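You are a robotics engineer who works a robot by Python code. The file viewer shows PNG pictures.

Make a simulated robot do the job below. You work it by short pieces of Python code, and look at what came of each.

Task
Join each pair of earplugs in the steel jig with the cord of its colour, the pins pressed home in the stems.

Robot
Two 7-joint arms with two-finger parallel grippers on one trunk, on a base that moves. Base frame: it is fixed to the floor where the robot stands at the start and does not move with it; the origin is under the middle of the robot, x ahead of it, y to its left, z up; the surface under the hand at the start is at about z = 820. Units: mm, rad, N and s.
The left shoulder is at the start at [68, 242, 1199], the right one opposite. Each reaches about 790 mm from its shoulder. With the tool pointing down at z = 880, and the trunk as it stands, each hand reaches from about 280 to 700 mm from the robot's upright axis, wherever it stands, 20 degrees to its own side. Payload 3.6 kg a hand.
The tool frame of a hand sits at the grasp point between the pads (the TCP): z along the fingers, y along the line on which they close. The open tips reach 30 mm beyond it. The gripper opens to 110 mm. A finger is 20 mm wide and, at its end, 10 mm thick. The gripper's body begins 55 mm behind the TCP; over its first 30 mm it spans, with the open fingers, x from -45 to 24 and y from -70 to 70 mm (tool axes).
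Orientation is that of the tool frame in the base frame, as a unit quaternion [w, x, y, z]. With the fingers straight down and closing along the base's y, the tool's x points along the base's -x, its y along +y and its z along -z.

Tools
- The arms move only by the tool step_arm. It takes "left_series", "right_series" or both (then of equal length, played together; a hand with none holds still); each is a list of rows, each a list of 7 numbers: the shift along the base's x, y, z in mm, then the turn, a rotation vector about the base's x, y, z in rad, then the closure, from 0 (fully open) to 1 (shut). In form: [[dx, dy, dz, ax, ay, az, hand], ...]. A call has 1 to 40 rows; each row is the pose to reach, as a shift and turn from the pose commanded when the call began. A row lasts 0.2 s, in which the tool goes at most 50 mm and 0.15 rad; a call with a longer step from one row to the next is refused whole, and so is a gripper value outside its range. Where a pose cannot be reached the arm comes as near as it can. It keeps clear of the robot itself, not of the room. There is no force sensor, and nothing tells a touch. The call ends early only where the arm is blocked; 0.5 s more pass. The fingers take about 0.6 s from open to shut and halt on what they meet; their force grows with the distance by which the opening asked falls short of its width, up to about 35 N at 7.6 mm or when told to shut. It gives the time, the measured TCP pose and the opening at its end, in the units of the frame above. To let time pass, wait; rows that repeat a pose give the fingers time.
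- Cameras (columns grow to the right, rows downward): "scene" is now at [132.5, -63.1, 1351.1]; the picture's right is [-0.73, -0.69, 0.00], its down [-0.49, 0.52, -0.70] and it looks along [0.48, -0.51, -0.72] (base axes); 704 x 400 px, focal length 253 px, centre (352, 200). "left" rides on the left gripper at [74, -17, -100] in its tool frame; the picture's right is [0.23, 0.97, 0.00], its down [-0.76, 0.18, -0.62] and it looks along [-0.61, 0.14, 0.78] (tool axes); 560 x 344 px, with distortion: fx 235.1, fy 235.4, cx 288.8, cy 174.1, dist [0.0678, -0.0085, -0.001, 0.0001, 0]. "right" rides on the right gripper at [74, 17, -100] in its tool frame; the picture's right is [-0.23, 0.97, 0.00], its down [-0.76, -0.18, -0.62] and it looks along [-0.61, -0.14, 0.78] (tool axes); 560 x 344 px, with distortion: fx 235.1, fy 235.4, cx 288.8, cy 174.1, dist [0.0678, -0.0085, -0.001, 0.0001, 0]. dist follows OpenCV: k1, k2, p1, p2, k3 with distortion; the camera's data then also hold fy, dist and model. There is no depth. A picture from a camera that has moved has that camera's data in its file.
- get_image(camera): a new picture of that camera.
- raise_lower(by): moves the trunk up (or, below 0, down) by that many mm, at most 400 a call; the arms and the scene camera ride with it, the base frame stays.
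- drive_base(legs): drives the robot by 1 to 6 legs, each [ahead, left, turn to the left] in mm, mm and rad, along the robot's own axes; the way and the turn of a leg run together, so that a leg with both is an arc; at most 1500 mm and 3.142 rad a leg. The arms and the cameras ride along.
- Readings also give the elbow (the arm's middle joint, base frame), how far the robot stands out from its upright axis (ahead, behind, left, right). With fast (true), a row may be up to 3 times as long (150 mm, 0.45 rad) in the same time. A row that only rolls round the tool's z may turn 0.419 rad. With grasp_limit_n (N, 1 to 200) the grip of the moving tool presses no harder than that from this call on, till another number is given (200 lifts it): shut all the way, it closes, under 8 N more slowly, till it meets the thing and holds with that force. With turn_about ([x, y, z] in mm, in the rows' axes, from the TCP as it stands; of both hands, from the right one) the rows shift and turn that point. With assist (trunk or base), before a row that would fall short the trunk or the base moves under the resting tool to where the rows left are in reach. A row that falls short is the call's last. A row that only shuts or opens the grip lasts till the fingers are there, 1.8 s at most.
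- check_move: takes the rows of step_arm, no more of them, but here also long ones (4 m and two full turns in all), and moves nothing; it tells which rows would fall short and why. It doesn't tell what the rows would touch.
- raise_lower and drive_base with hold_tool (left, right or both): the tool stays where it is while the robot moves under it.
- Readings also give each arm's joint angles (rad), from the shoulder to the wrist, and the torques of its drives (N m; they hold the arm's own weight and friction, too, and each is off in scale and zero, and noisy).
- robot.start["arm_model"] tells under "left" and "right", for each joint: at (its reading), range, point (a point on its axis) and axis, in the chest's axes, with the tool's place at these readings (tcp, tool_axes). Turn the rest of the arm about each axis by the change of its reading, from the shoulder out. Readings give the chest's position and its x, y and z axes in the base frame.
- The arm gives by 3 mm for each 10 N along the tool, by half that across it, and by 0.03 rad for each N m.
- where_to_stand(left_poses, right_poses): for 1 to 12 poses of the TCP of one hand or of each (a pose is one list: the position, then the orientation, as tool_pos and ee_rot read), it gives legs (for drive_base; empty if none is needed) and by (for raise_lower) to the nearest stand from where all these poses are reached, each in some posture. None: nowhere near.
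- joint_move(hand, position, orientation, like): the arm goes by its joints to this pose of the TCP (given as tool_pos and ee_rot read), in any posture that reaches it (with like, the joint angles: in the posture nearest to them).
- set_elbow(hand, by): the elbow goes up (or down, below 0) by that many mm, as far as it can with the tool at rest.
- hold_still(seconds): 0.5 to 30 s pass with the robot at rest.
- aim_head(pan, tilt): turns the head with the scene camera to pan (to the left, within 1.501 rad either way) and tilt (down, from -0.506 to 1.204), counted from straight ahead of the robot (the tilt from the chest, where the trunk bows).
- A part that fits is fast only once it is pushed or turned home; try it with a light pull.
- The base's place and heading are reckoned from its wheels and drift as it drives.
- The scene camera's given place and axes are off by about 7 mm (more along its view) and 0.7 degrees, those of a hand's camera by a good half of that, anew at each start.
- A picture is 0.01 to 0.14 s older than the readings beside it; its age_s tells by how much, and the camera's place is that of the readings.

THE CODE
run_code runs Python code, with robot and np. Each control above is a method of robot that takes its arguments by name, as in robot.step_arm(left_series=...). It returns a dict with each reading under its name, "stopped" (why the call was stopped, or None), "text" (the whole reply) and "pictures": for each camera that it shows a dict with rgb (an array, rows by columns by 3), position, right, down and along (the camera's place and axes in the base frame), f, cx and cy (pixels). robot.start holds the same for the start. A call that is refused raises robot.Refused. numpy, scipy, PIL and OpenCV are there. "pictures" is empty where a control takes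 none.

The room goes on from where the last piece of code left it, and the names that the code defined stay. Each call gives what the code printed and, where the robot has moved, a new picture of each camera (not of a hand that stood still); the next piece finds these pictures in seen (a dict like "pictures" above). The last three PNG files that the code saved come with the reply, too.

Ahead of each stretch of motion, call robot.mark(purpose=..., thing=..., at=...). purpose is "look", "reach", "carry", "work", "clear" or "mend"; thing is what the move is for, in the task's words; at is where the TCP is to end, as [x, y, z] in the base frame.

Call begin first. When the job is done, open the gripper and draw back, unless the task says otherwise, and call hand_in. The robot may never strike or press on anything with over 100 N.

Request:
begin()

```text
The code runs in /workdir/runs/start0.
time: 0.0
left_tool_pos: [405.9, -73.7, 1178.7]
left_ee_rot: [0.0, 0.0, 1.0, 0.0]
left_width: 109.9
left_joint angles: [2.204, -0.014, -1.604, 1.429, 2.707, -1.957, 2.082]
left_joint torques: [13.15, 6.31, 3.86, -3.04, 0.08, 0.11, 0.13]
left_elbow: [339.5, 209.2, 1346.4]
right_tool_pos: [357.0, -443.6, 1125.2]
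right_ee_rot: [0.0, 0.0, 1.0, -0.001]
right_width: 110.0
right_joint angles: [1.141, 1.499, -0.579, 2.014, 2.787, -2.597, 1.587]
right_joint torques: [6.49, 6.0, 6.67, -0.82, 0.05, -0.04, -0.03]
right_elbow: [113.4, -552.0, 1197.9]
trunk travel left (down, up): [-315.0, 449.0]
robot x, y, heading: [-2.1, 3.2, 0.002]
stands out: [463.0, 270.0, 296.0, 618.0]
chest position: [48.9, 0.5, 1200.3]
chest axes: [[0.9908, 0.0, -0.1351], [0.0, 1.0, 0.0003], [0.1351, -0.0002, 0.9908]]
head pan, tilt: [-0.813, 0.798]
at 0 s; pictures: scene, right, left
```

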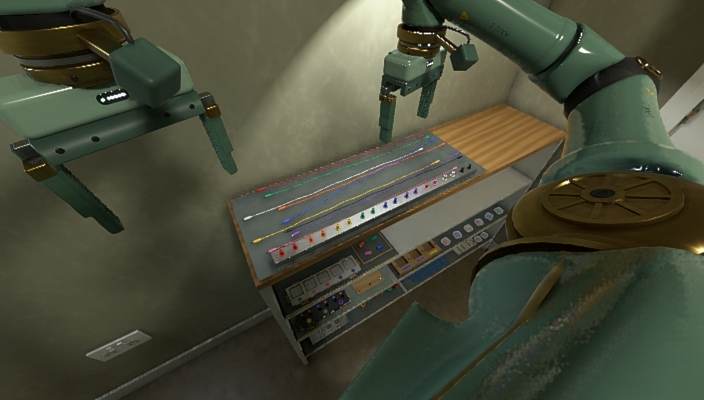

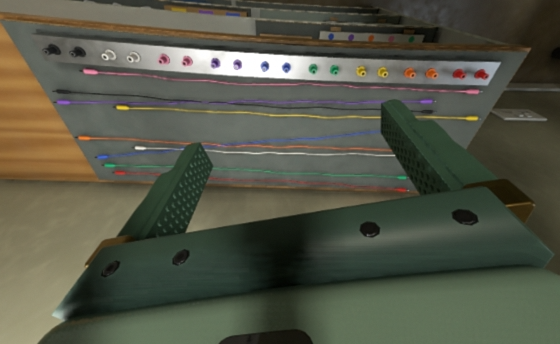

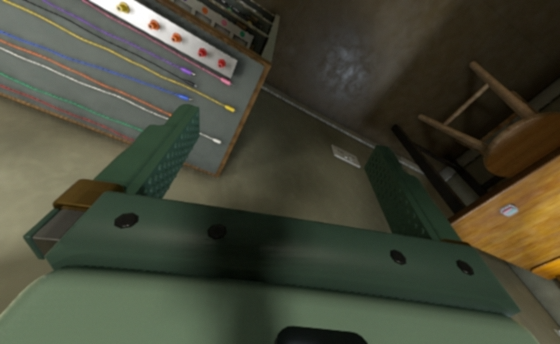

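```python
from PIL import Image
import cv2, json
S=robot.start
print(S.keys())
for k,v in S['pictures'].items():
    print(k,{kk:(vv if kk!='rgb' else vv.shape) for kk,vv in v.items()})
print(S['arm_model'])
print(S['text'])
def up(img,box=None,s=3,name='a.png'):
    im=Image.fromarray(img)
    if box: im=im.crop(box)
    im=im.resize((int(im.width*s),int(im.height*s)),Image.BICUBIC); im.save(name)
up(S['pictures']['scene']['rgb'],(210,90,530,310),4,'s.png')
up(S['pictures']['right']['rgb'],(0,0,560,220),3,'r.png')
up(S['pictures']['left']['rgb'],(0,0,320,200),4,'l.png')
```

```text
dict_keys(['stopped', 'text', 'time', 'left_tool_pos', 'left_ee_rot', 'left_width', 'left_joint angles', 'left_joint torques', 'left_elbow', 'right_tool_pos', 'right_ee_rot', 'right_width', 'right_joint angles', 'right_joint torques', 'right_elbow', 'trunk travel left (down, up)', 'robot x, y, heading', 'stands out', 'chest position', 'chest axes', 'head pan, tilt', 'pictures', 'arm_model'])
scene {'position': array([ 132.5,  -63.1, 1351.1]), 'right': array([-7.266e-01, -6.870e-01,  2.000e-04]), 'down': array([-0.4922,  0.5204, -0.6978]), 'along': array([ 0.4794, -0.5071, -0.7163]), 'f': 252.8, 'cx': 352.0, 'cy': 200.0, 'age_s': 0.05, 'rgb': (400, 704, 3)}
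right {'position': array([ 282.2, -428.4, 1225. ]), 'right': array([ 0.2261,  0.9741, -0.002 ]), 'down': array([ 0.7615, -0.1756,  0.6239]), 'along': array([ 0.6074, -0.1426, -0.7815]), 'f': 235.1, 'cx': 288.8, 'cy': 174.1, 'fy': 235.4, 'dist': array([ 0.0678, -0.0085, -0.001 ,  0.0001,  0.    ]), 'model': 'radial', 'age_s': 0.035, 'rgb': (344, 560, 3)}
left {'position': array([ 330.8,  -92.2, 1278.7]), 'right': array([-2.266e-01,  9.740e-01,  5.000e-04]), 'down': array([0.7609, 0.1767, 0.6243]), 'along': array([ 0.608 ,  0.1419, -0.7812]), 'f': 235.1, 'cx': 288.8, 'cy': 174.1, 'fy': 235.4, 'dist': array([ 0.0678, -0.0085, -0.001 ,  0.0001,  0.    ]), 'model': 'radial', 'age_s': 0.054, 'rgb': (344, 560, 3)}
{'left': {'at': [2.20383, -0.01396, -1.60378, 1.42942, 2.70683, -1.95634, 2.08218], 'range': [[-1.15192, 2.96706], [-0.40143, 2.56563], [-2.56563, 2.56563], [0.03491, 2.51327], [-2.86234, 2.86234], [-2.86234, 2.86234], [-3.00197, 3.00197]], 'point': [[19.4, 174.0, 0.2], [19.4, 242.0, 0.1], [94.9, 240.7, 55.5], [271.1, 208.5, 183.8], [305.6, 120.9, 205.6], [329.4, -73.3, 215.2], [336.9, -73.3, 160.7]], 'axis': [[0.0, -1.0, 0.0002], [-0.592, 0.0002, 0.806], [-0.8059, 0.0139, -0.5919], [0.592, 0.0328, -0.8053], [-0.1217, 0.9913, -0.0491], [-0.8164, 0.4237, 0.3924], [-0.1364, 0.0002, 0.9907]], 'slides': [False, False, False, False, False, False, False], 'tcp': [355.3, -73.3, 27.0], 'tool_axes': [[-0.9907, -0.0001, -0.1364], [-0.0001, 1.0, -0.0002], [0.1364, -0.0002, -0.9907]]}, 'right': {'at': [1.14075, 1.49906, -0.5791, 2.01428, 2.78764, -2.59757, 1.58738], 'range': [[-1.15192, 2.96706], [-0.40143, 2.56563], [-2.56563, 2.56563], [0.03491, 2.51327], [-2.86234, 2.86234], [-2.86234, 2.86234], [-3.00197, 3.00197]], 'point': [[19.4, -173.4, 0.2], [19.4, -241.4, 0.3], [25.5, -334.8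, -2.5], [64.4, -551.5, 6.6], [144.4, -534.5, 58.1], [288.4, -443.8, 155.0], [295.8, -443.9, 100.5]], 'axis': [[0.0, -1.0, 0.0002], [-0.4165, -0.0002, -0.9091], [0.0651, -0.9974, -0.0296], [-0.5311, -0.0597, 0.8452], [0.7352, 0.4635, 0.4947], [0.9255, 0.0149, -0.3784], [0.1354, -0.0018, -0.9908]], 'slides': [False, False, False, False, False, False, False], 'tcp': [314.1, -444.1, -33.3], 'tool_axes': [[-0.9908, -0.0017, -0.1354], [-0.0015, 1.0, -0.002], [0.1354, -0.0018, -0.9908]]}}
time: 0.0
left_tool_pos: [405.9, -73.7, 1178.7]
left_ee_rot: [0.0, 0.0, 1.0, 0.0]
left_width: 109.9
left_joint angles: [2.204, -0.014, -1.604, 1.429, 2.707, -1.957, 2.082]
left_joint torques: [13.15, 6.31, 3.86, -3.04, 0.08, 0.11, 0.13]
left_elbow: [339.5, 209.2, 1346.4]
right_tool_pos: [357.0, -443.6, 1125.2]
right_ee_rot: [0.0, 0.0, 1.0, -0.001]
right_width: 110.0
right_joint angles: [1.141, 1.499, -0.579, 2.014, 2.787, -2.597, 1.587]
right_joint torques: [6.49, 6.0, 6.67, -0.82, 0.05, -0.04, -0.03]
right_elbow: [113.4, -552.0, 1197.9]
trunk travel left (down, up): [-315.0, 449.0]
robot x, y, heading: [-2.1, 3.2, 0.002]
stands out: [463.0, 270.0, 296.0, 618.0]
chest position: [48.9, 0.5, 1200.3]
chest axes: [[0.9908, 0.0, -0.1351], [0.0, 1.0, 0.0003], [0.1351, -0.0002, 0.9908]]
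head pan, tilt: [-0.813, 0.798]
at 0 s; pictures: s.png, r.png, l.png
```

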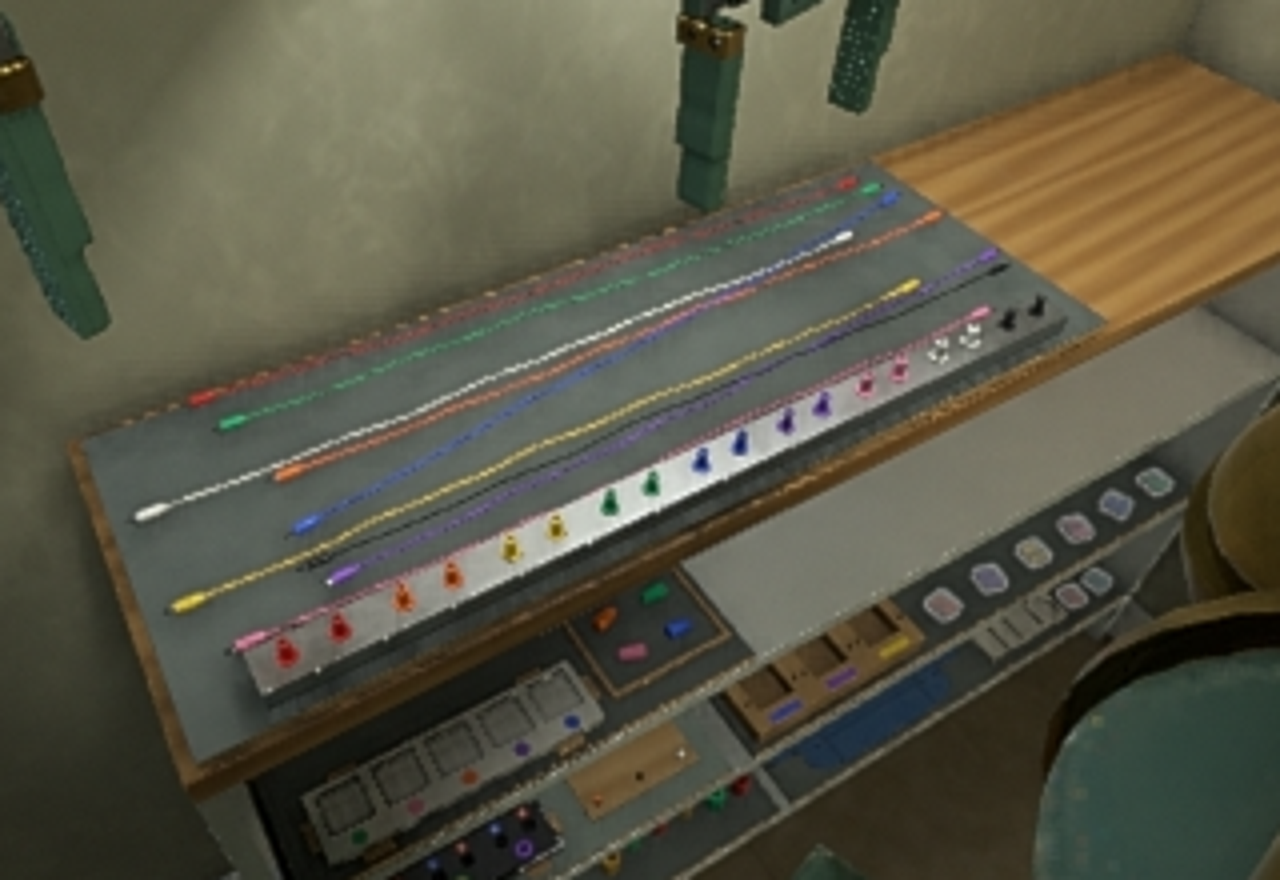

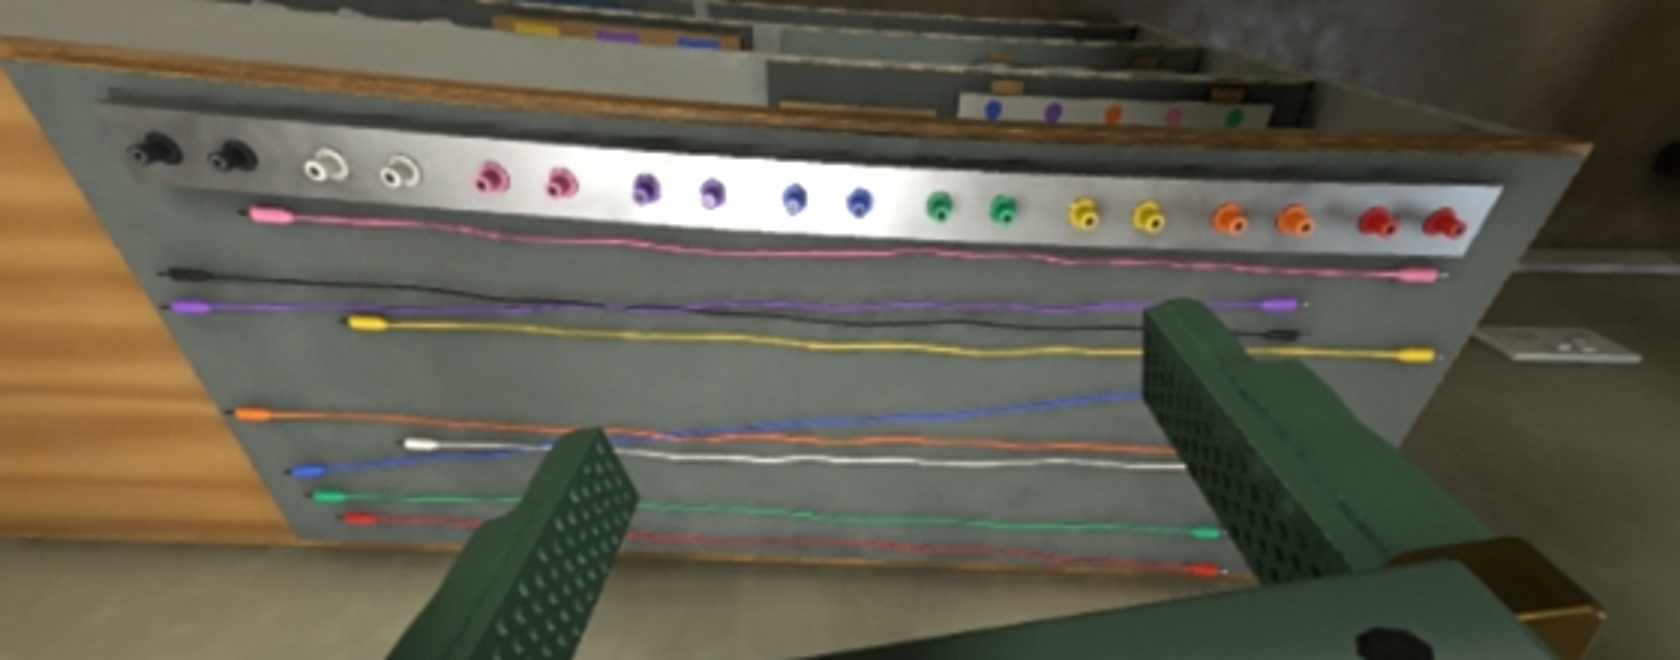

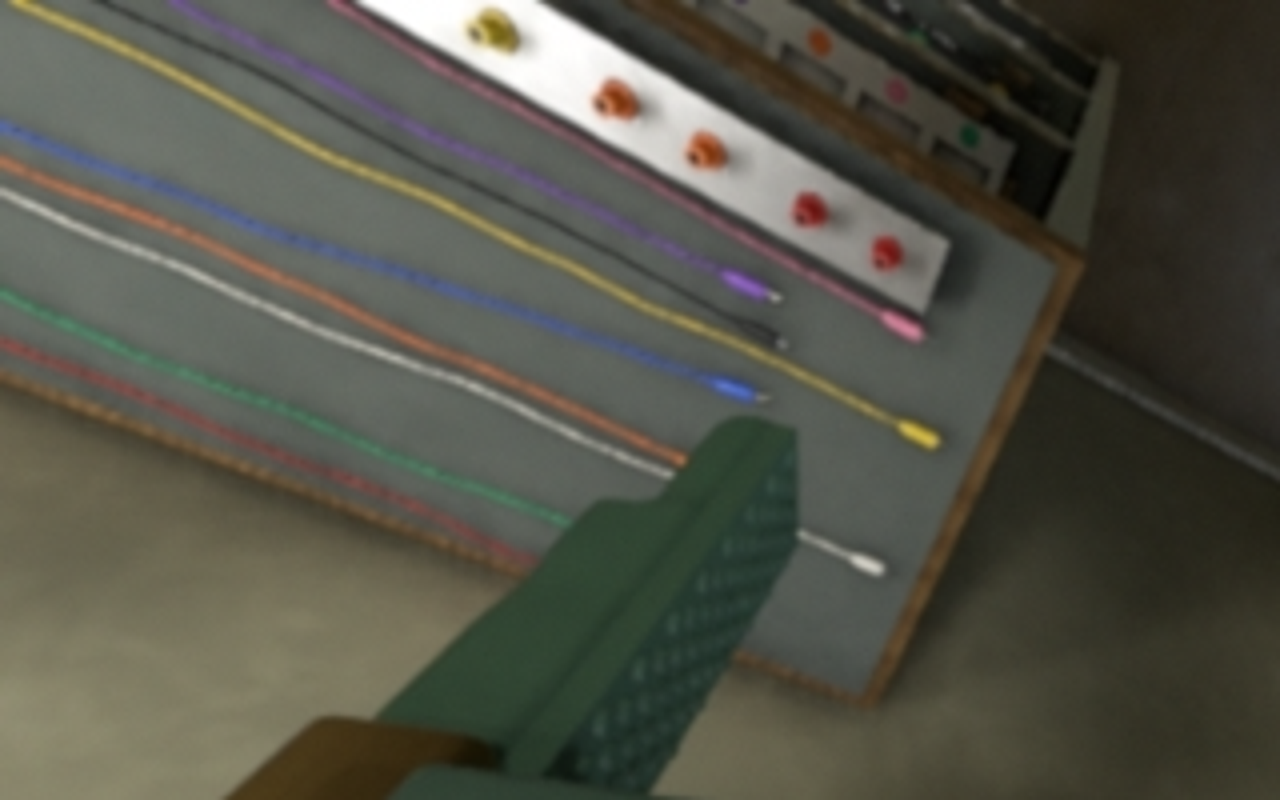

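```python
np.set_printoptions(precision=2,suppress=True,linewidth=160)
from scipy.spatial.transform import Rotation as Rot
def Kof(p): return np.array([[p['f'],0,p['cx']],[0,p.get('fy',p['f']),p['cy']],[0,0,1.]])
def Dof(p): return np.array(p['dist'],float) if 'dist' in p else np.zeros(5)
def Rof(p):
    R=np.array([p['right'],p['down'],p['along']],float).T
    U,_,Vt=np.linalg.svd(R); return U@Vt
def ray(p,uv):
    n=cv2.undistortPoints(np.array([[uv]],float),Kof(p),Dof(p))[0,0]
    d=Rof(p)@np.array([n[0],n[1],1]); return np.array(p['position'],float),d/np.linalg.norm(d)
def onz(p,uv,z):
    o,d=ray(p,uv); return o+d*(z-o[2])/d[2]
def proj(p,X):
    X=np.atleast_2d(np.array(X,float)); c=(X-p['position'])@Rof(p)
    uv,_=cv2.projectPoints(c,np.zeros(3),np.zeros(3),Kof(p),Dof(p)); return uv[:,0,:].squeeze()
def tri(obs):
    A=np.zeros((3,3));b=np.zeros(3);rs=[]
    for p,uv in obs:
        o,d=ray(p,uv);M=np.eye(3)-np.outer(d,d);A+=M;b+=M@o;rs.append((o,M))
    X=np.linalg.solve(A,b);return X,[round(float(np.linalg.norm(M@(X-o))),2) for o,M in rs]
P0=S['pictures']
sc=lambda x,y:((x+.5)/4-.5+210,(y+.5)/4-.5+90)
rc=lambda x,y:((x+.5)/3-.5,(y+.5)/3-.5)
lc=lambda x,y:((x+.5)/4-.5,(y+.5)/4-.5)
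print('red1',tri([(P0['scene'],sc(284,643)),(P0['right'],rc(1460,229)),(P0['left'],lc(880,259))]))
print('red2',tri([(P0['scene'],sc(337,619)),(P0['right'],rc(1389,227)),(P0['left'],lc(803,215))]))
print('or1',tri([(P0['scene'],sc(401,590)),(P0['right'],rc(1304,226)),(P0['left'],lc(695,156))]))
print('bk2',tri([(P0['scene'],sc(1040,298)),(P0['right'],rc(138,155))]))
print('ysleeve',tri([(P0['scene'],sc(188,602)),(P0['right'],rc(1415,355)),(P0['left'],lc(919,434))]))
print('pinksleeve',tri([(P0['scene'],sc(250,640)),(P0['right'],rc(1418,274)),(P0['left'],lc(902,325))]))
print('corner',tri([(P0['scene'],sc(190,795)),(P0['right'],rc(1592,146)),(P0['left'],lc(1083,262))]))
print('farcorner',tri([(P0['scene'],sc(68,443)),(P0['left'],lc(875,705))]))
for n,uv in dict(pinkR=(270,214),blackR=(190,274),purR=(190,307),yelR=(367,323),orR=(252,413),whR=(420,443),blR=(308,470),grR=(330,496),redR=(359,518),pinkL=(1418,274),purL=(1280,304),blackL=(1280,334),yelL=(1415,355),grL=(1207,532),redL=(1206,570),mat1=(300,540),mat2=(5,60)).items():
    print(n,onz(P0['right'],rc(*uv),824))
for n,uv in dict(wall1=(70,440),wall2=(1180,55),c3=(875,157),c4=(1105,325),whL=(150,512),orL=(289,471),blL=(305,523)).items():
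    print(n,onz(P0['scene'],sc(*uv),822))
```

```text
red1 (array([ 457.11, -179.6 ,  867.04]), [6.09, 5.48, 2.51])
red2 (array([ 448.94, -209.88,  865.5 ]), [6.59, 5.83, 2.86])
or1 (array([ 438.39, -248.18,  865.53]), [6.25, 5.69, 2.58])
bk2 (array([ 288.69, -734.61,  891.94]), [1.36, 1.36])
ysleeve (array([ 540.64, -163.76,  839.45]), [7.5, 6.59, 2.22])
pinksleeve (array([ 490.66, -174.24,  839.86]), [7.08, 6.57, 2.05])
corner (array([450.7 , -99.56, 818.75]), [2.94, 3.19, 1.39])
farcorner (array([ 670.85, -167.43,  890.87]), [1.9, 1.9])
pinkR [ 323.95 -758.18  824.  ]
blackR [ 342.31 -822.11  824.  ]
purR [ 357.84 -837.02  824.  ]
yelR [ 385.11 -749.96  824.  ]
orR [ 422.4  -855.82  824.  ]
whR [ 463.23 -771.1   824.  ]
blR [ 466.62 -853.66  824.  ]
grR [ 488.3  -854.73  824.  ]
redR [ 509.24 -848.89  824.  ]
pinkL [ 491.77 -167.75  824.  ]
purL [ 491.3  -236.36  824.  ]
blackL [ 510.26 -233.89  824.  ]
yelL [ 543.04 -157.44  824.  ]
grL [ 657.   -264.14  824.  ]
redL [ 695.37 -262.6   824.  ]
mat1 [ 517.87 -901.    824.  ]
mat2 [ 245.92 -821.39  824.  ]
wall1 [ 753.07 -187.74  822.  ]
wall2 [  401.82 -1382.46   822.  ]
c3 [ 537.84 -939.41  822.  ]
c4 [ 258.37 -837.77  822.  ]
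whL [ 648.78 -191.61  822.  ]
orL [ 611.22 -279.53  822.  ]
blL [ 563.78 -258.6   822.  ]
at 0 s; pictures: none, as the robot has not moved
```

```python
import time
up(P0['scene']['rgb'],(60,200,420,400),3.5,'s.png')
up(P0['left']['rgb'],(200,0,560,260),3.5,'l.png')
up(P0['scene']['rgb'],(0,0,260,250),4,'g.png')
A=onz(P0['right'],rc(1592,146),820);B=onz(P0['right'],rc(5,38),820)
print(A,B,np.arctan2(*(A-B)[:2]))
A=onz(P0['right'],rc(1460,229),862);B=onz(P0['right'],rc(138,155),862)
print(A,B,np.arctan2(*(A-B)[:2]),np.linalg.norm(A-B))
print([m for m in dir(robot) if not m.startswith('_')])
```

```text
[ 446.84 -102.41  820.  ] [ 238.88 -817.29  820.  ] 0.28308714894989095
[ 453.65 -179.44  862.  ] [ 288.14 -763.42  862.  ] 0.2761837758582753 606.98880404637
['Refused', 'start']
at 0 s; pictures: s.png, l.png, g.png
```

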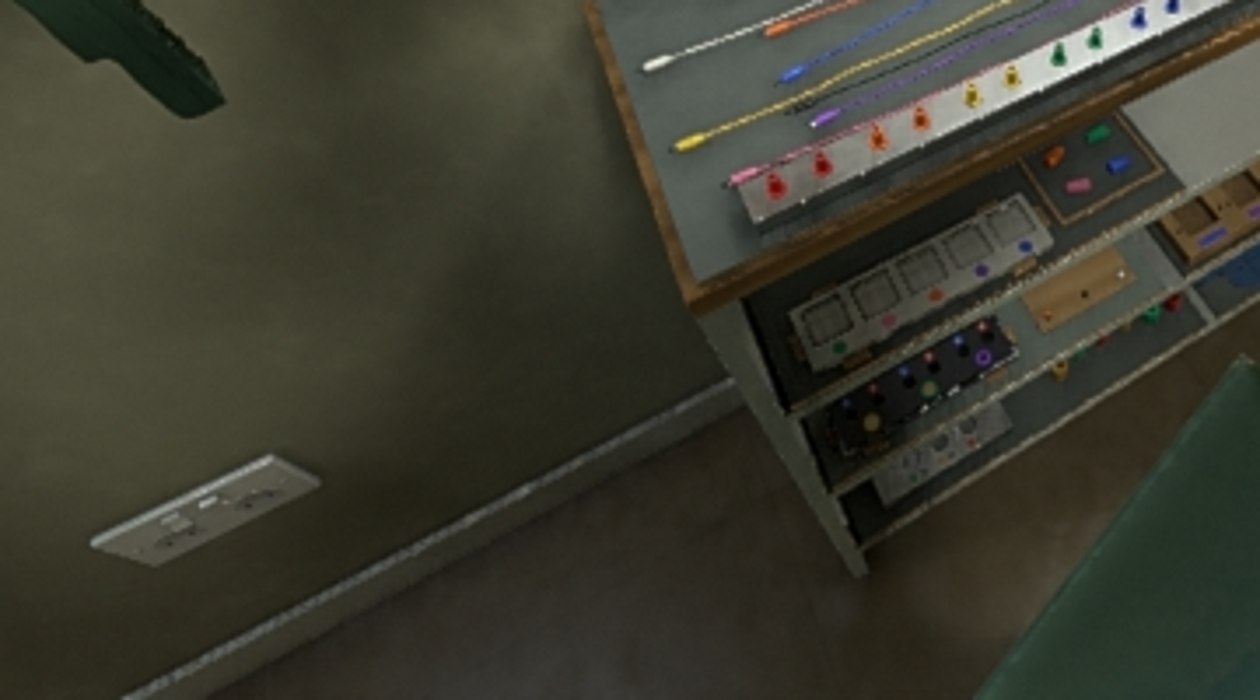

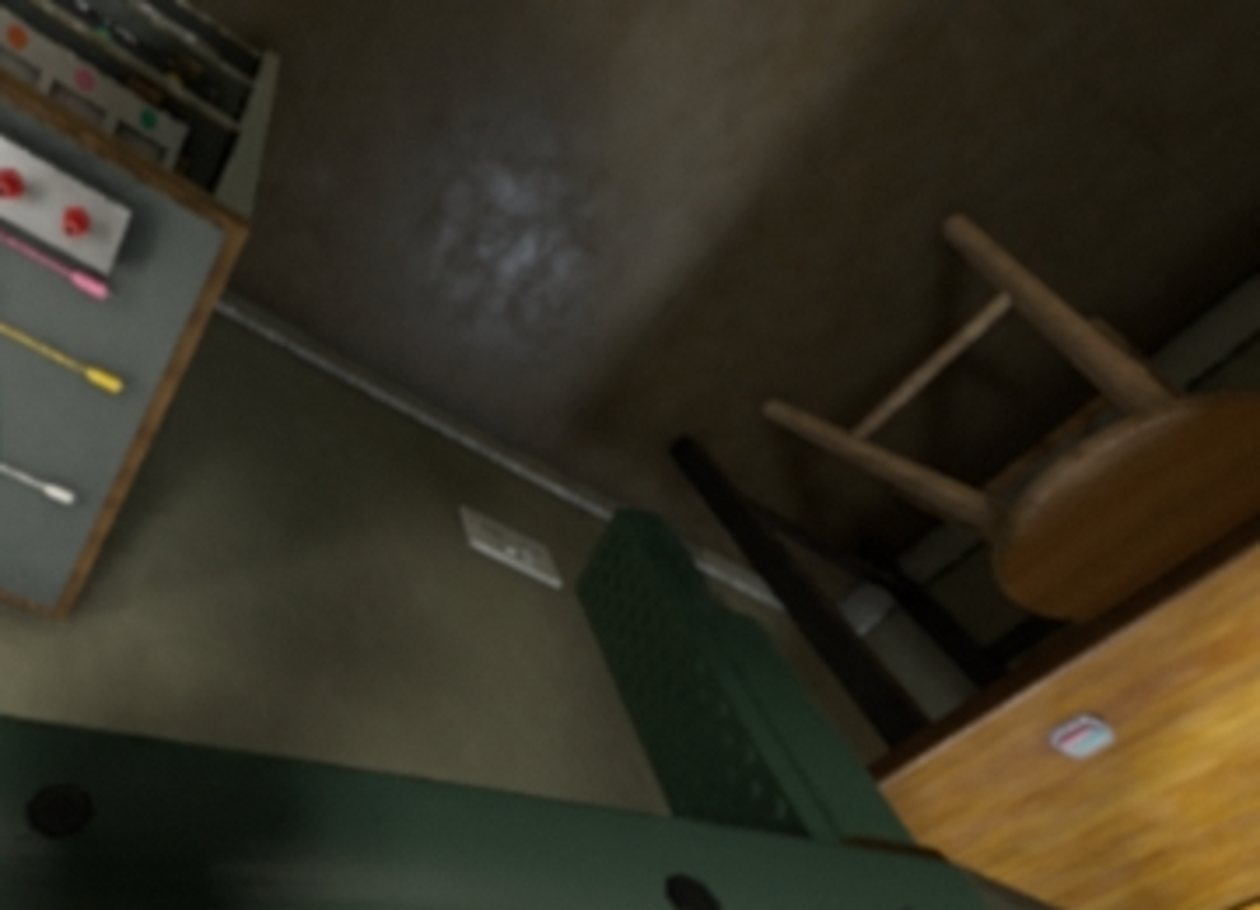

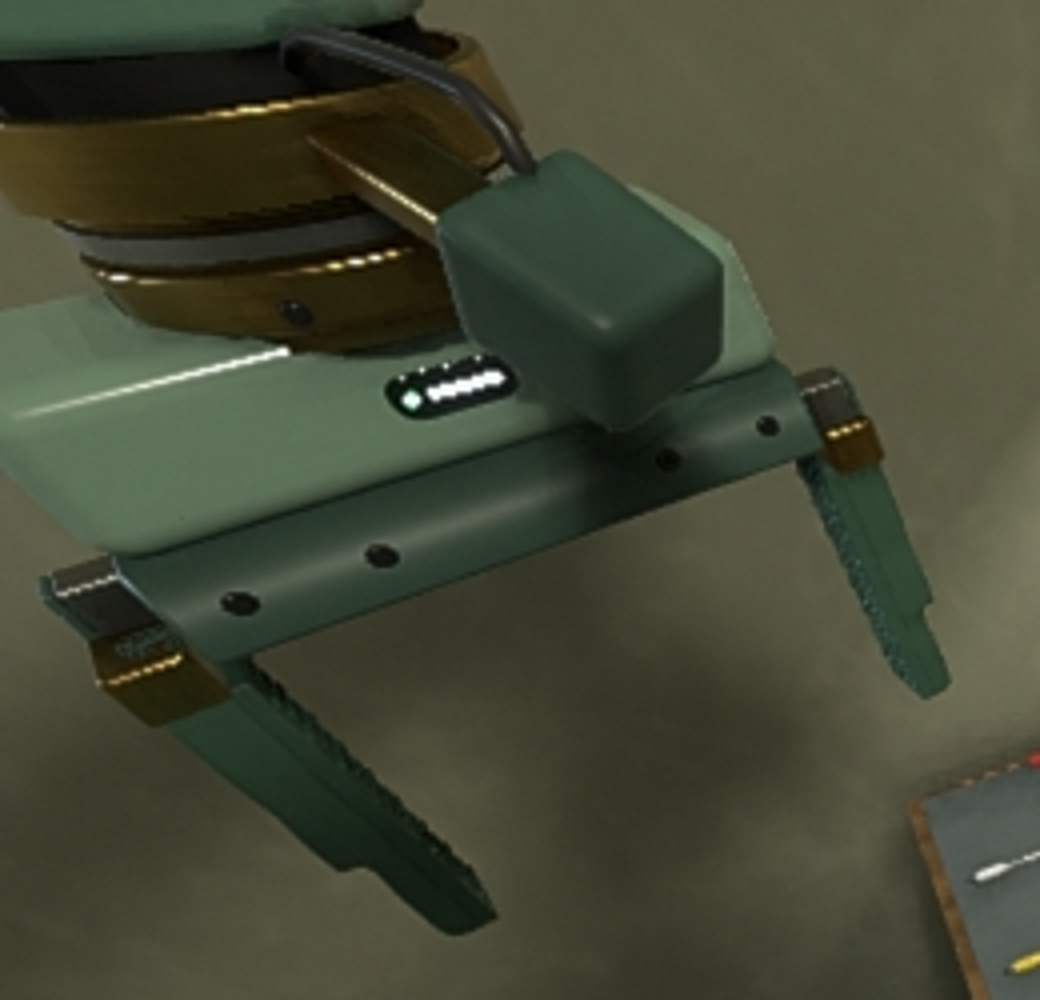

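```python
th=-0.283
nv=np.array([np.cos(th),np.sin(th),0]);uv_=np.array([-np.sin(th),np.cos(th),0]);Z=np.array([0,0,1.])
def nu(X): return np.array([X@nv,X@uv_,X[2]])
s2=lambda x,y:((x+.5)/3.5-.5+60,(y+.5)/3.5-.5+200)
l2=lambda x,y:((x+.5)/3.5-.5+200,(y+.5)/3.5-.5)
for q in [(210,697),(745,405),(862,575)]: print('floor',nu(onz(P0['scene'],s2(*q),0)))
for q in [(222,295),(610,510),(277,55),(955,225),(772,407),(680,445)]: print('floorL',nu(onz(P0['left'],l2(*q),0)))
print('socket',nu(tri([(P0['scene'],s2(205,510)),(P0['left'],l2(512,548))])[0]))
for q in [(248,230),(62,615)]: print('topL',nu(onz(P0['left'],l2(*q),820)))
for n,q in dict(pinkR=(270,214),blackR=(190,274),purR=(190,307),yelR=(367,323),orR=(252,413),whR=(420,443),blR=(308,470),grR=(330,496),redR=(359,518),pinkL=(1418,274),purL=(1280,304),blackL=(1280,334),yelL=(1415,355),grL=(1207,532),redL=(1206,570),mat1=(300,540),mat2=(5,60),far=(1240,578),c=(1592,146)).items():
    print(n,nu(onz(P0['right'],rc(*q),826)))
for q in [(1460,229),(138,155),(797,204)]: print('plug',nu(onz(P0['right'],rc(*q),862)))
for q in [(1502,185),(1465,256)]: print('jig',nu(onz(P0['right'],rc(*q),845)))
print('wall R',nu(onz(P0['scene'],sc(1180,55),820)))
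AM=S['arm_model']
for h in AM:
    m=AM[h];P=np.array(m['point']);print(h,np.linalg.norm(np.diff(P,axis=0),axis=1))
```

```text
floor [765.25 750.26  -0.  ]
floor [770.27  85.41   0.  ]
floor [483.98  21.51   0.  ]
floorL [769.54  87.87   0.  ]
floorL [770.97 858.65   0.  ]
floorL [470.42  24.86   0.  ]
floorL [192.57 952.56   0.  ]
floorL [498.03 951.12   0.  ]
floorL [617.74 872.44   0.  ]
socket [718.7  497.05 450.78]
topL [460.42  31.94 820.  ]
topL [753.61  30.18 820.  ]
pinkR [ 522.12 -636.04  826.  ]
blackR [ 557.42 -692.02  826.  ]
purR [ 576.4  -701.95  826.  ]
yelR [ 578.27 -611.2   826.  ]
orR [ 643.31 -701.98  826.  ]
whR [ 658.77 -609.69  826.  ]
blR [ 684.96 -687.63  826.  ]
grR [ 705.96 -682.63  826.  ]
redR [ 724.35 -671.23  826.  ]
pinkL [518.41 -25.3  826.  ]
purL [537.02 -90.98 826.  ]
blackL [554.45 -83.35 826.  ]
yelL [564.53  -1.2  826.  ]
grL [703.06 -71.48 826.  ]
redL [739.29 -59.35 826.  ]
mat1 [ 747.08 -718.61  826.  ]
mat2 [ 465.13 -718.12  826.  ]
far [745.78 -31.65 826.  ]
c [456.67  21.12 826.  ]
plug [485.71 -45.62 862.  ]
plug [ 489.85 -652.6   862.  ]
plug [ 486.87 -361.76  862.  ]
jig [470.26 -24.83 845.  ]
jig [502.86 -22.07 845.  ]
wall R [  774.24 -1219.77   820.  ]
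left [ 68.    93.65 220.33  96.64 195.89  55.01]
right [ 68.    93.64 220.35  96.65 195.84  55.  ]
at 0 s; pictures: none, as the robot has not moved
```

```python
from scipy.optimize import least_squares
def rv(v): return Rot.from_rotvec(v).as_matrix()
def fk_chest(h,q,full=False):
    m=AM[h];R=np.eye(3);t=np.zeros(3);pts=[];axs=[]
    for i in range(7):
        a=np.array(m['axis'][i]);a=a/np.linalg.norm(a);p=np.array(m['point'][i])
        pts.append(R@p+t);axs.append(R@a)
        Ri=cv2.Rodrigues(a*(q[i]-m['at'][i]))[0]
        t=t+R@(p-Ri@p);R=R@Ri
    T=R@np.array(m['tcp'])+t;RT=R@np.array(m['tool_axes']).T
    return (T,RT,np.array(pts),np.array(axs)) if full else (T,RT)
def ik_chest(h,T,RT,q0,it=60):
    q=np.array(q0,float);rg=np.array(AM[h]['range'])
    for k in range(it):
        t,R,pts,axs=fk_chest(h,q,True)
        e=np.r_[T-t,200*Rot.from_matrix(RT@R.T).as_rotvec()]
        if np.linalg.norm(e)<0.3: break
        J=np.vstack([np.cross(axs,t-pts).T,200*axs.T])
        dq=J.T@np.linalg.solve(J@J.T+100*np.eye(6),e)
        dq*=min(1,0.3/np.abs(dq).max())
        q=np.clip(q+dq,rg[:,0]+.03,rg[:,1]-.03)
    return q,np.linalg.norm(e)
CH=np.array(S['chest axes']).T;CP=np.array([51.,-2.7,1200.3])
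# in a robot-aligned frame (x ahead, y left)
def Rpick(p,a):
    p=np.array(p,float);z=-np.cos(a)*Z+np.sin(a)*p;x=np.sin(a)*Z+np.cos(a)*p
    return np.array([x,np.cross(z,x),z]).T
def Rins(f,b):
    f=np.array(f,float);z=-np.cos(b)*Z+np.sin(b)*f;x=-np.sin(b)*Z-np.cos(b)*f
    return np.array([x,np.cross(z,x),z]).T
def path(h,q,poses,n=12,dz=0):
    out=[]
    for (T0,R0),(T1,R1) in zip(poses[:-1],poses[1:]):
        w=Rot.from_matrix(R1@R0.T).as_rotvec();worst=0
        for s in np.linspace(0,1,n+1)[1:]:
            T=np.array(T0)*(1-s)+np.array(T1)*s;R=rv(w*s)@R0
            q,e=ik_chest(h,CH.T@(T-CP-dz*Z),CH.T@R,q);worst=max(worst,e)
        pts=fk_chest(h,q,True)[2]@CH.T+CP+dz*Z
        out.append((round(worst,1),q.copy(),pts[3],pts[5]))
    return out
R0=np.diag([-1.,1,-1])
for n0 in (30,90):
  for h,sg in (('left',1),('right',-1)):
    a=np.radians(45);b=np.pi/2-a
    st=(np.array(S[h+'_tool_pos']),R0)
    f=rv([0,0,-sg*np.radians(30)])@[1,0,0]
    poses=[st,([520-n0,sg*320,1000],Rpick([0,sg,0],a)),([520-n0,sg*320,848],Rpick([0,sg,0],a)),([735-n0,sg*320,848],Rpick([0,sg,0],a)),([470-n0,sg*280,910],Rins(f,b)),([470-n0,0,910],Rins(f,b)),([470-n0,-sg*280,910],Rins(f,b))]
    print(n0,h)
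    for o in path(h,S[h+'_joint angles'],poses): print('  ',*o)
```

```text
30 left
   0.3 [ 1.71  0.7  -1.78  1.76  2.41 -2.83  0.7 ] [ 327.59  418.02 1192.98] [ 489.94  185.63 1134.35]
   0.0 [ 1.06  0.6  -1.32  1.52  1.73 -2.74  0.43] [ 294.2   391.   1039.78] [489.94 185.6  982.37]
   67.2 [ 1.39 -0.04 -1.3   0.06  0.86 -1.58 -0.79] [ 368.34  198.81 1110.27] [ 643.02  197.38 1018.93]
   1036.7 [ 2.94  2.54  2.52  0.06  1.58 -1.54 -2.97] [  4.17 403.17 939.05] [-81.94 572.92 720.97]
   990.3 [ 2.94  2.54  2.54  0.06  1.72 -1.43 -2.97] [  4.42 403.42 939.14] [-81.77 573.07 721.03]
   1155.6 [ 2.94  2.54  2.54  0.06  1.77 -1.36 -2.97] [  4.42 403.42 939.14] [-81.77 573.07 721.03]
30 right
   0.6 [ 1.71  0.68 -1.78  1.76  2.42 -2.83  0.71] [ 330.01 -419.36 1193.89] [ 490.06 -185.63 1134.35]
   0.0 [ 1.07  0.58 -1.32  1.52  1.75 -2.76  0.46] [ 295.93 -392.73 1039.11] [ 490.06 -185.64  982.37]
   67.7 [ 1.39 -0.05 -1.29  0.06  0.85 -1.58 -0.78] [ 368.19 -201.59 1110.49] [ 642.89 -198.15 1019.31]
   1039.2 [ 2.94  2.54  2.53  0.06  1.59 -1.53 -2.97] [   4.05 -407.99  938.96] [ -81.94 -577.71  720.8 ]
   992.9 [ 2.94  2.54  2.54  0.06  1.72 -1.43 -2.97] [   4.21 -408.14  939.02] [ -81.85 -577.81  720.84]
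   1159.1 [ 2.94  2.54  2.54  0.06  1.77 -1.36 -2.97] [   4.21 -408.14  939.02] [ -81.85 -577.82  720.84]
90 left
   0.7 [ 1.79  0.78 -1.89  2.02  2.52 -2.83  0.91] [ 311.6   438.79 1209.89] [ 429.94  185.63 1134.35]
   0.3 [ 1.12  0.72 -1.51  1.78  1.96 -2.82  0.75] [ 283.18  422.88 1059.59] [429.94 185.61 982.36]
   13.3 [ 1.29  0.1  -1.24  0.41  0.98 -1.88 -0.57] [ 360.22  243.97 1079.31] [630.31 188.89 990.92]
   0.2 [-0.35  1.07  0.05  2.41  1.02 -0.97  0.49] [  26.73  513.23 1052.13] [ 263.64  347.06 1044.42]
   5.0 [ 0.24  0.16 -0.84  2.29  0.48 -1.82  0.92] [121.11 266.16 889.93] [ 263.64   67.11 1044.37]
   56.6 [ 0.95 -0.37 -1.5   1.3   0.59 -1.67  1.64] [ 274.87   98.92 1006.59] [ 288.46 -189.9  1020.71]
90 right
   0.9 [ 1.8   0.76 -1.89  2.02  2.53 -2.83  0.92] [ 314.6  -439.9  1210.55] [ 430.05 -185.62 1134.35]
   0.3 [ 1.13  0.71 -1.53  1.78  1.98 -2.83  0.77] [ 286.46 -424.56 1060.34] [ 430.06 -185.63  982.36]
   14.0 [ 1.29  0.09 -1.23  0.4   0.98 -1.88 -0.56] [ 360.61 -244.44 1079.95] [ 630.57 -189.16  991.36]
   0.2 [-0.32  1.02  0.04  2.42  1.03 -1.02  0.48] [  24.74 -510.57 1039.23] [ 263.65 -347.23 1044.4 ]
   5.1 [ 0.23  0.13 -0.84  2.28  0.47 -1.82  0.91] [ 118.44 -263.44  888.78] [ 263.65  -67.27 1044.41]
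   66.2 [ 0.97 -0.37 -1.52  1.28  0.61 -1.66  1.66] [ 279.12 -103.68 1011.14] [ 293.14  185.38 1017.7 ]
at 0 s; pictures: none, as the robot has not moved
```

```python
for dz in (0,-100):
 for xi,yaw in ((430,45),(380,45),(430,30)):
  h,sg='left',1
  a=np.radians(32);b=np.pi/2-a
  st=(np.array(S[h+'_tool_pos']),R0)
  f=rv([0,0,-sg*np.radians(yaw)])@[1,0,0]
  poses=[st,([xi+30,sg*290,950],Rpick([0,sg,0],a)),([xi+30,sg*290,848],Rpick([0,sg,0],a)),([xi+130,sg*290,848],Rpick([0,sg,0],a)),([xi+130,sg*290,950],Rpick([0,sg,0],a)),([xi-20,sg*130,920],Rins(f,b)),([xi-20,sg*30,890],Rins(f,b)),([xi-20,-sg*70,890],Rins(f,b)),([xi+30,sg*290,950],Rpick([0,sg,0],a))]
  print(dz,xi,yaw)
  for o in path(h,S[h+'_joint angles'],poses,dz=dz): print('  ',*o)
def quat(R):
    q=Rot.from_matrix(R).as_quat();return [q[3],q[0],q[1],q[2]]
def Rq(q): return Rot.from_quat([q[1],q[2],q[3],q[0]]).as_matrix()
RB=rv([0,0,th])
a=np.radians(32)
pl=[*(RB@[520,-40,848]),*quat(RB@Rpick([0,1,0],a))];pr=[*(RB@[520,-620,848]),*quat(RB@Rpick([0,-1,0],a))]
print(robot.where_to_stand(left_poses=[[float(v) for v in pl]],right_poses=[[float(v) for v in pr]])['text'])
pl=[*(RB@[735,-75,848]),*quat(RB@Rpick([0,1,0],a))];pr=[*(RB@[725,-655,848]),*quat(RB@Rpick([0,-1,0],a))]
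print(robot.where_to_stand(left_poses=[[float(v) for v in pl]],right_poses=[[float(v) for v in pr]])['text'])
```

```text
0 430 45
   0.1 [ 1.41  0.76 -1.48  1.88  2.25 -2.74  0.66] [ 306.26  433.88 1129.95] [ 459.95  189.29 1111.13]
   0.3 [ 1.    0.67 -1.22  1.72  1.77 -2.62  0.42] [ 276.14  411.34 1036.11] [ 459.83  189.24 1009.09]
   0.3 [ 1.08  0.43 -1.09  1.21  1.42 -2.37 -0.08] [ 317.28  345.08 1036.81] [ 559.68  189.26 1009.26]
   0.2 [ 1.3   0.52 -1.18  1.38  1.96 -2.77  0.29] [ 335.1   371.1  1094.67] [ 559.87  189.42 1111.01]
   0.0 [ 0.02  0.54 -0.29  2.35  1.   -1.17  0.15] [ 67.4 393.5 925.2] [ 296.02  243.84 1020.76]
   0.2 [ 0.06  0.24 -0.52  2.22  0.68 -1.2   0.16] [ 73.26 298.98 890.36] [296.01 143.81 990.85]
   0.2 [ 0.1  -0.03 -0.68  2.04  0.41 -1.22  0.2 ] [ 83.45 210.22 886.23] [296.01  43.86 990.82]
   0.3 [ 1.37  0.76 -1.42  1.88  2.31 -2.83  0.73] [ 304.22  433.1  1121.21] [ 459.94  189.28 1111.13]
0 380 45
   0.1 [ 1.47  0.84 -1.59  2.08  2.3  -2.7   0.79] [ 293.49  452.33 1143.44] [ 409.95  189.28 1111.13]
   0.2 [ 1.05  0.77 -1.38  1.92  1.85 -2.6   0.59] [ 265.97  436.55 1053.13] [ 409.83  189.24 1009.09]
   0.2 [ 1.06  0.57 -1.2   1.49  1.63 -2.49  0.18] [ 297.96  384.33 1038.91] [ 509.77  189.27 1009.16]
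   0.2 [ 1.38  0.66 -1.38  1.65  2.14 -2.72  0.48] [ 321.38  408.98 1118.43] [ 509.85  189.39 1111.06]
   0.9 [-0.05  0.8  -0.44  2.48  0.75 -0.96  0.39] [ 53.49 454.07 970.41] [ 246.32  244.01 1020.29]
   0.3 [ 0.02  0.41 -0.69  2.34  0.49 -1.13  0.39] [ 59.74 347.7  904.15] [246.01 143.79 990.86]
   0.2 [ 0.07  0.1  -0.85  2.16  0.28 -1.22  0.41] [ 69.51 247.28 884.71] [246.01  43.86 990.83]
   0.3 [ 1.4   0.84 -1.51  2.08  2.39 -2.83  0.9 ] [ 290.27  452.12 1130.98] [ 409.94  189.29 1111.13]
0 430 30
   0.1 [ 1.41  0.76 -1.48  1.88  2.25 -2.74  0.66] [ 306.26  433.88 1129.95] [ 459.95  189.29 1111.13]
   0.3 [ 1.    0.67 -1.22  1.72  1.77 -2.62  0.42] [ 276.14  411.34 1036.11] [ 459.83  189.24 1009.09]
   0.3 [ 1.08  0.43 -1.09  1.21  1.42 -2.37 -0.08] [ 317.28  345.08 1036.81] [ 559.68  189.26 1009.26]
   0.2 [ 1.3   0.52 -1.18  1.38  1.96 -2.77  0.29] [ 335.1   371.1  1094.67] [ 559.87  189.42 1111.01]
   0.0 [ 0.05  0.59 -0.49  2.41  0.54 -1.18  0.65] [ 73.65 402.68 930.6 ] [ 270.44  210.47 1020.75]
   0.3 [ 0.1   0.27 -0.71  2.24  0.25 -1.23  0.65] [ 80.54 305.22 891.79] [270.39 110.44 990.85]
   0.2 [ 0.15 -0.01 -0.85  2.03  0.04 -1.27  0.69] [ 93.35 214.35 886.45] [270.4   10.5  990.82]
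   60.5 [ 0.59 -0.31  0.09  1.88  0.23 -2.83 -0.89] [227.94 147.95 943.04] [ 459.95  189.3  1111.14]
-100 430 45
   51.6 [ 1.99  0.75 -1.89  1.92  2.41 -2.42  0.46] [ 309.66  432.01 1159.09] [ 459.94  189.29 1111.13]
   0.1 [ 1.69  0.74 -1.84  1.87  2.08 -2.29  0.41] [ 318.7   429.9  1086.41] [ 459.85  189.27 1009.12]
   0.3 [ 1.6   0.56 -1.7   1.38  1.96 -2.26  0.07] [ 348.72  379.28 1065.6 ] [ 559.73  189.34 1009.1 ]
   0.1 [ 1.85  0.57 -1.75  1.43  2.26 -2.44  0.16] [ 346.31  383.65 1131.72] [ 559.86  189.31 1111.12]
   20.9 [ 1.05  1.17 -1.22  2.48  0.82 -0.92  1.02] [ 194.14  515.2  1015.93] [ 306.63  248.47 1016.47]
   19.3 [ 0.99  0.73 -1.29  2.42  0.67 -1.26  1.23] [265.08 427.17 940.06] [295.94 143.85 990.77]
   0.1 [ 1.01  0.36 -1.34  2.23  0.66 -1.49  1.33] [306.24 321.32 908.84] [295.94  43.87 990.75]
   0.0 [ 1.91  0.77 -1.78  1.92  2.47 -2.56  0.56] [ 310.73  435.56 1140.88] [ 459.95  189.29 1111.13]
-100 380 45
   52.4 [ 2.1   0.8  -2.    2.13  2.43 -2.34  0.54] [ 292.4   445.13 1178.43] [ 409.94  189.29 1111.12]
   0.1 [ 1.79  0.79 -1.98  2.08  2.09 -2.23  0.53] [ 308.61  442.55 1106.08] [ 409.84  189.27 1009.12]
   0.2 [ 1.7   0.65 -1.85  1.65  2.03 -2.21  0.22] [ 335.34  406.13 1088.89] [ 509.81  189.33 1009.14]
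   0.1 [ 1.96  0.66 -1.89  1.69  2.33 -2.36  0.27] [ 327.02  409.13 1156.4 ] [ 509.85  189.31 1111.12]
   114.8 [ 1.18  1.31 -1.45  2.48  0.62 -0.92  1.21] [ 166.57  532.87 1045.6 ] [296.11 278.47 997.62]
   112.2 [ 1.06  0.75 -1.48  2.48  0.57 -1.4   1.45] [270.36 431.15 951.89] [267.   142.79 977.12]
   33.9 [ 1.05  0.34 -1.48  2.36  0.63 -1.66  1.55] [313.13 315.08 915.06] [245.95  43.88 990.75]
   0.0 [ 1.97  0.83 -1.84  2.13  2.53 -2.55  0.69] [ 294.42  451.7  1151.09] [ 409.95  189.3  1111.14]
-100 430 30
   51.6 [ 1.99  0.75 -1.89  1.92  2.41 -2.42  0.46] [ 309.66  432.01 1159.09] [ 459.94  189.29 1111.13]
   0.1 [ 1.69  0.74 -1.84  1.87  2.08 -2.29  0.41] [ 318.7   429.9  1086.41] [ 459.85  189.27 1009.12]
   0.3 [ 1.6   0.56 -1.7   1.38  1.96 -2.26  0.07] [ 348.72  379.28 1065.6 ] [ 559.73  189.34 1009.1 ]
   0.1 [ 1.85  0.57 -1.75  1.43  2.26 -2.44  0.16] [ 346.31  383.65 1131.72] [ 559.86  189.31 1111.12]
   60.3 [ 1.14  1.07 -1.37  2.48  0.66 -1.33  1.53] [ 221.89  498.86 1009.49] [ 302.53  220.85 1006.76]
   55.9 [ 1.07  0.61 -1.43  2.44  0.62 -1.68  1.69] [291.61 394.62 939.65] [270.32 110.49 990.76]
   0.2 [ 1.06  0.24 -1.45  2.21  0.65 -1.86  1.76] [320.1  285.3  914.53] [270.35  10.51 990.75]
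   0.0 [ 1.85  0.77 -1.72  1.92  2.52 -2.66  0.63] [ 311.28  436.98 1129.8 ] [ 459.94  189.3  1111.14]
legs: [[150.0, -150.0, 0.0]]
by: 0.0
legs: [[75.0, -225.0, 0.0], [0.0, 0.0, -0.262]]
by: -300.0
at 0 s; pictures: scene
```

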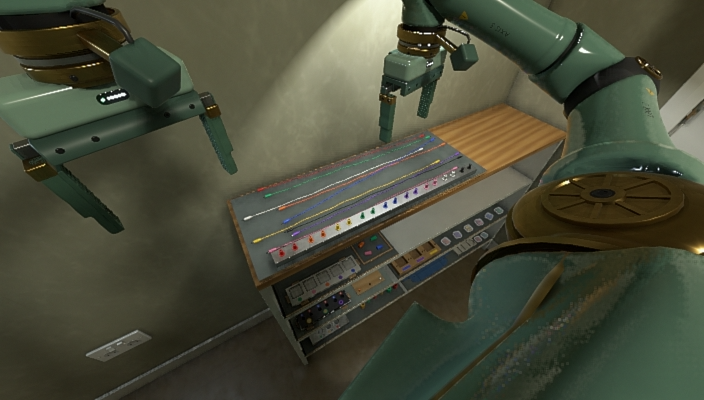

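```python
LOG=[('start',S)]
def fl(v): return [float(x) for x in np.round(np.array(v,float),4)]
robot.mark(purpose='reach',thing='cords and steel jig',at=fl(RB@[65+357,-335-444,1125]))
r=robot.drive_base(legs=[[20,-344,-0.285]])
print(r['text'])
r=robot.aim_head(pan=0.0,tilt=0.85)
print(r['text']);print(r['pictures'].keys())
```

```text
time: 3.0
left_tool_pos: [337.8, -535.4, 1180.0]
left_ee_rot: [0.0, 0.138, 0.99, 0.0]
left_width: 109.9
left_joint angles: [2.204, -0.016, -1.604, 1.428, 2.707, -1.957, 2.082]
left_joint torques: [12.83, 6.99, 4.32, -2.74, -0.01, 0.21, 0.1]
left_elbow: [355.2, -250.4, 1346.3]
right_tool_pos: [190.1, -879.0, 1126.1]
right_ee_rot: [0.0, 0.137, 0.991, -0.001]
right_width: 110.0
right_joint angles: [1.14, 1.499, -0.579, 2.014, 2.787, -2.597, 1.587]
right_joint torques: [6.83, 5.52, 6.65, -0.52, 0.1, -0.12, -0.01]
right_elbow: [-74.2, -916.1, 1198.3]
trunk travel left (down, up): [-315.0, 448.0]
robot x, y, heading: [-30.6, -353.4, -0.276]
stands out: [463.0, 289.0, 296.0, 617.0]
chest position: [15.9, -368.2, 1201.0]
chest axes: [[0.9534, -0.2698, -0.135], [0.2723, 0.9622, -0.0002], [0.13, -0.0366, 0.9908]]
head pan, tilt: [-0.813, 0.798]
time: 4.5
left_tool_pos: [337.8, -535.6, 1179.9]
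left_ee_rot: [0.0, 0.138, 0.99, 0.0]
left_width: 109.9
left_joint angles: [2.204, -0.016, -1.604, 1.428, 2.707, -1.957, 2.082]
left_joint torques: [12.94, 6.54, 4.01, -2.88, 0.1, 0.08, 0.13]
left_elbow: [355.2, -250.4, 1346.3]
right_tool_pos: [190.2, -879.2, 1125.9]
right_ee_rot: [0.0, 0.137, 0.991, -0.001]
right_width: 110.0
right_joint angles: [1.14, 1.499, -0.579, 2.014, 2.787, -2.597, 1.587]
right_joint torques: [6.66, 5.94, 6.82, -0.59, 0.09, -0.04, 0.03]
right_elbow: [-74.2, -916.1, 1198.3]
trunk travel left (down, up): [-315.0, 448.0]
robot x, y, heading: [-30.6, -353.1, -0.276]
stands out: [463.0, 289.0, 296.0, 618.0]
chest position: [15.9, -368.4, 1201.0]
chest axes: [[0.9534, -0.2696, -0.1351], [0.2722, 0.9623, 0.0003], [0.1299, -0.037, 0.9908]]
head pan, tilt: [0.002, 0.852]
dict_keys([])
at 5 s; pictures: scene, right, left
```

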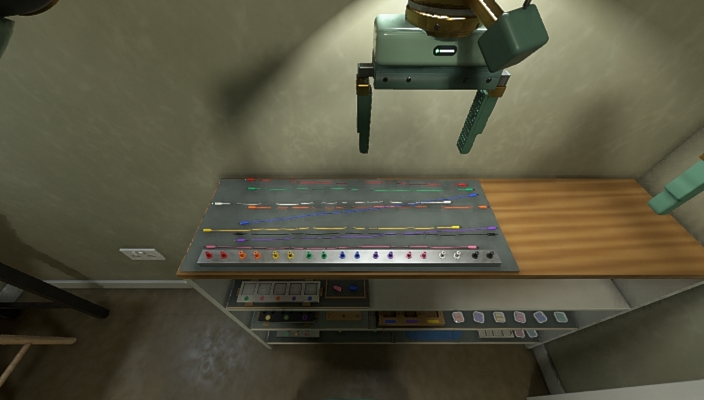

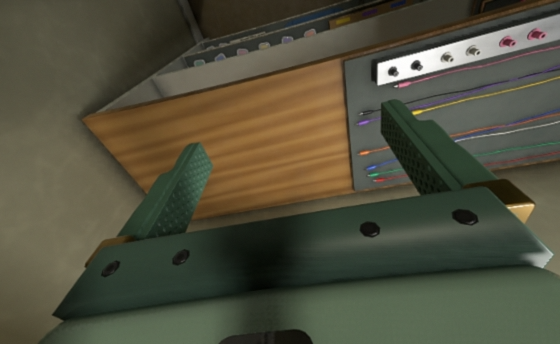

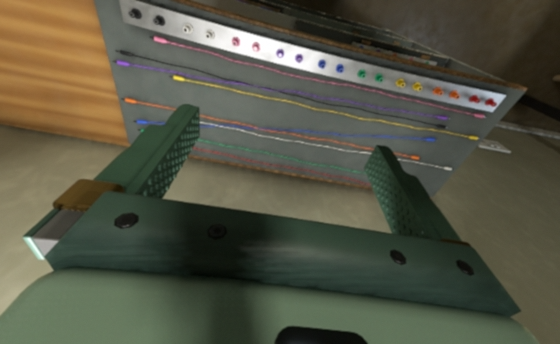

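```python
LOG.append(('stand',dict(r,pictures=dict(seen))))
P1=dict(seen)
for k in P1: print(k,{kk:vv for kk,vv in P1[k].items() if kk!='rgb'})
up(P1['scene']['rgb'],(170,160,530,290),4.5,'s.png')
up(P1['left']['rgb'],(100,0,540,200),3.5,'l.png')
up(P1['right']['rgb'],(330,20,560,210),6,'r.png')
g=robot.get_image(camera='left');print(g.keys(),g['pictures'].keys(), np.abs(g['pictures']['left']['rgb'].astype(int)-P1['left']['rgb']).mean())
```

```text
scene {'position': array([ 119.7, -397.6, 1346.6]), 'right': array([-0.27, -0.96, -0.  ]), 'down': array([-0.72,  0.2 , -0.66]), 'along': array([ 0.63, -0.18, -0.75]), 'f': 252.8, 'cx': 352.0, 'cy': 200.0, 'age_s': 0.021}
right {'position': array([ 123.3, -844. , 1225.6]), 'right': array([0.48, 0.88, 0.  ]), 'down': array([ 0.69, -0.38,  0.62]), 'along': array([ 0.55, -0.3 , -0.78]), 'f': 235.1, 'cx': 288.8, 'cy': 174.1, 'fy': 235.4, 'dist': array([ 0.07, -0.01, -0.  ,  0.  ,  0.  ]), 'model': 'radial', 'age_s': 0.039}
left {'position': array([ 262.3, -533.5, 1279.5]), 'right': array([0.05, 1.  , 0.  ]), 'down': array([ 0.78, -0.04,  0.62]), 'along': array([ 0.62, -0.03, -0.78]), 'f': 235.1, 'cx': 288.8, 'cy': 174.1, 'fy': 235.4, 'dist': array([ 0.07, -0.01, -0.  ,  0.  ,  0.  ]), 'model': 'radial', 'age_s': 0.024}
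dict_keys(['stopped', 'text', 'taken', 'pictures']) dict_keys(['left']) 2.913558970099668
at 5 s; pictures: s.png, l.png, r.png
```

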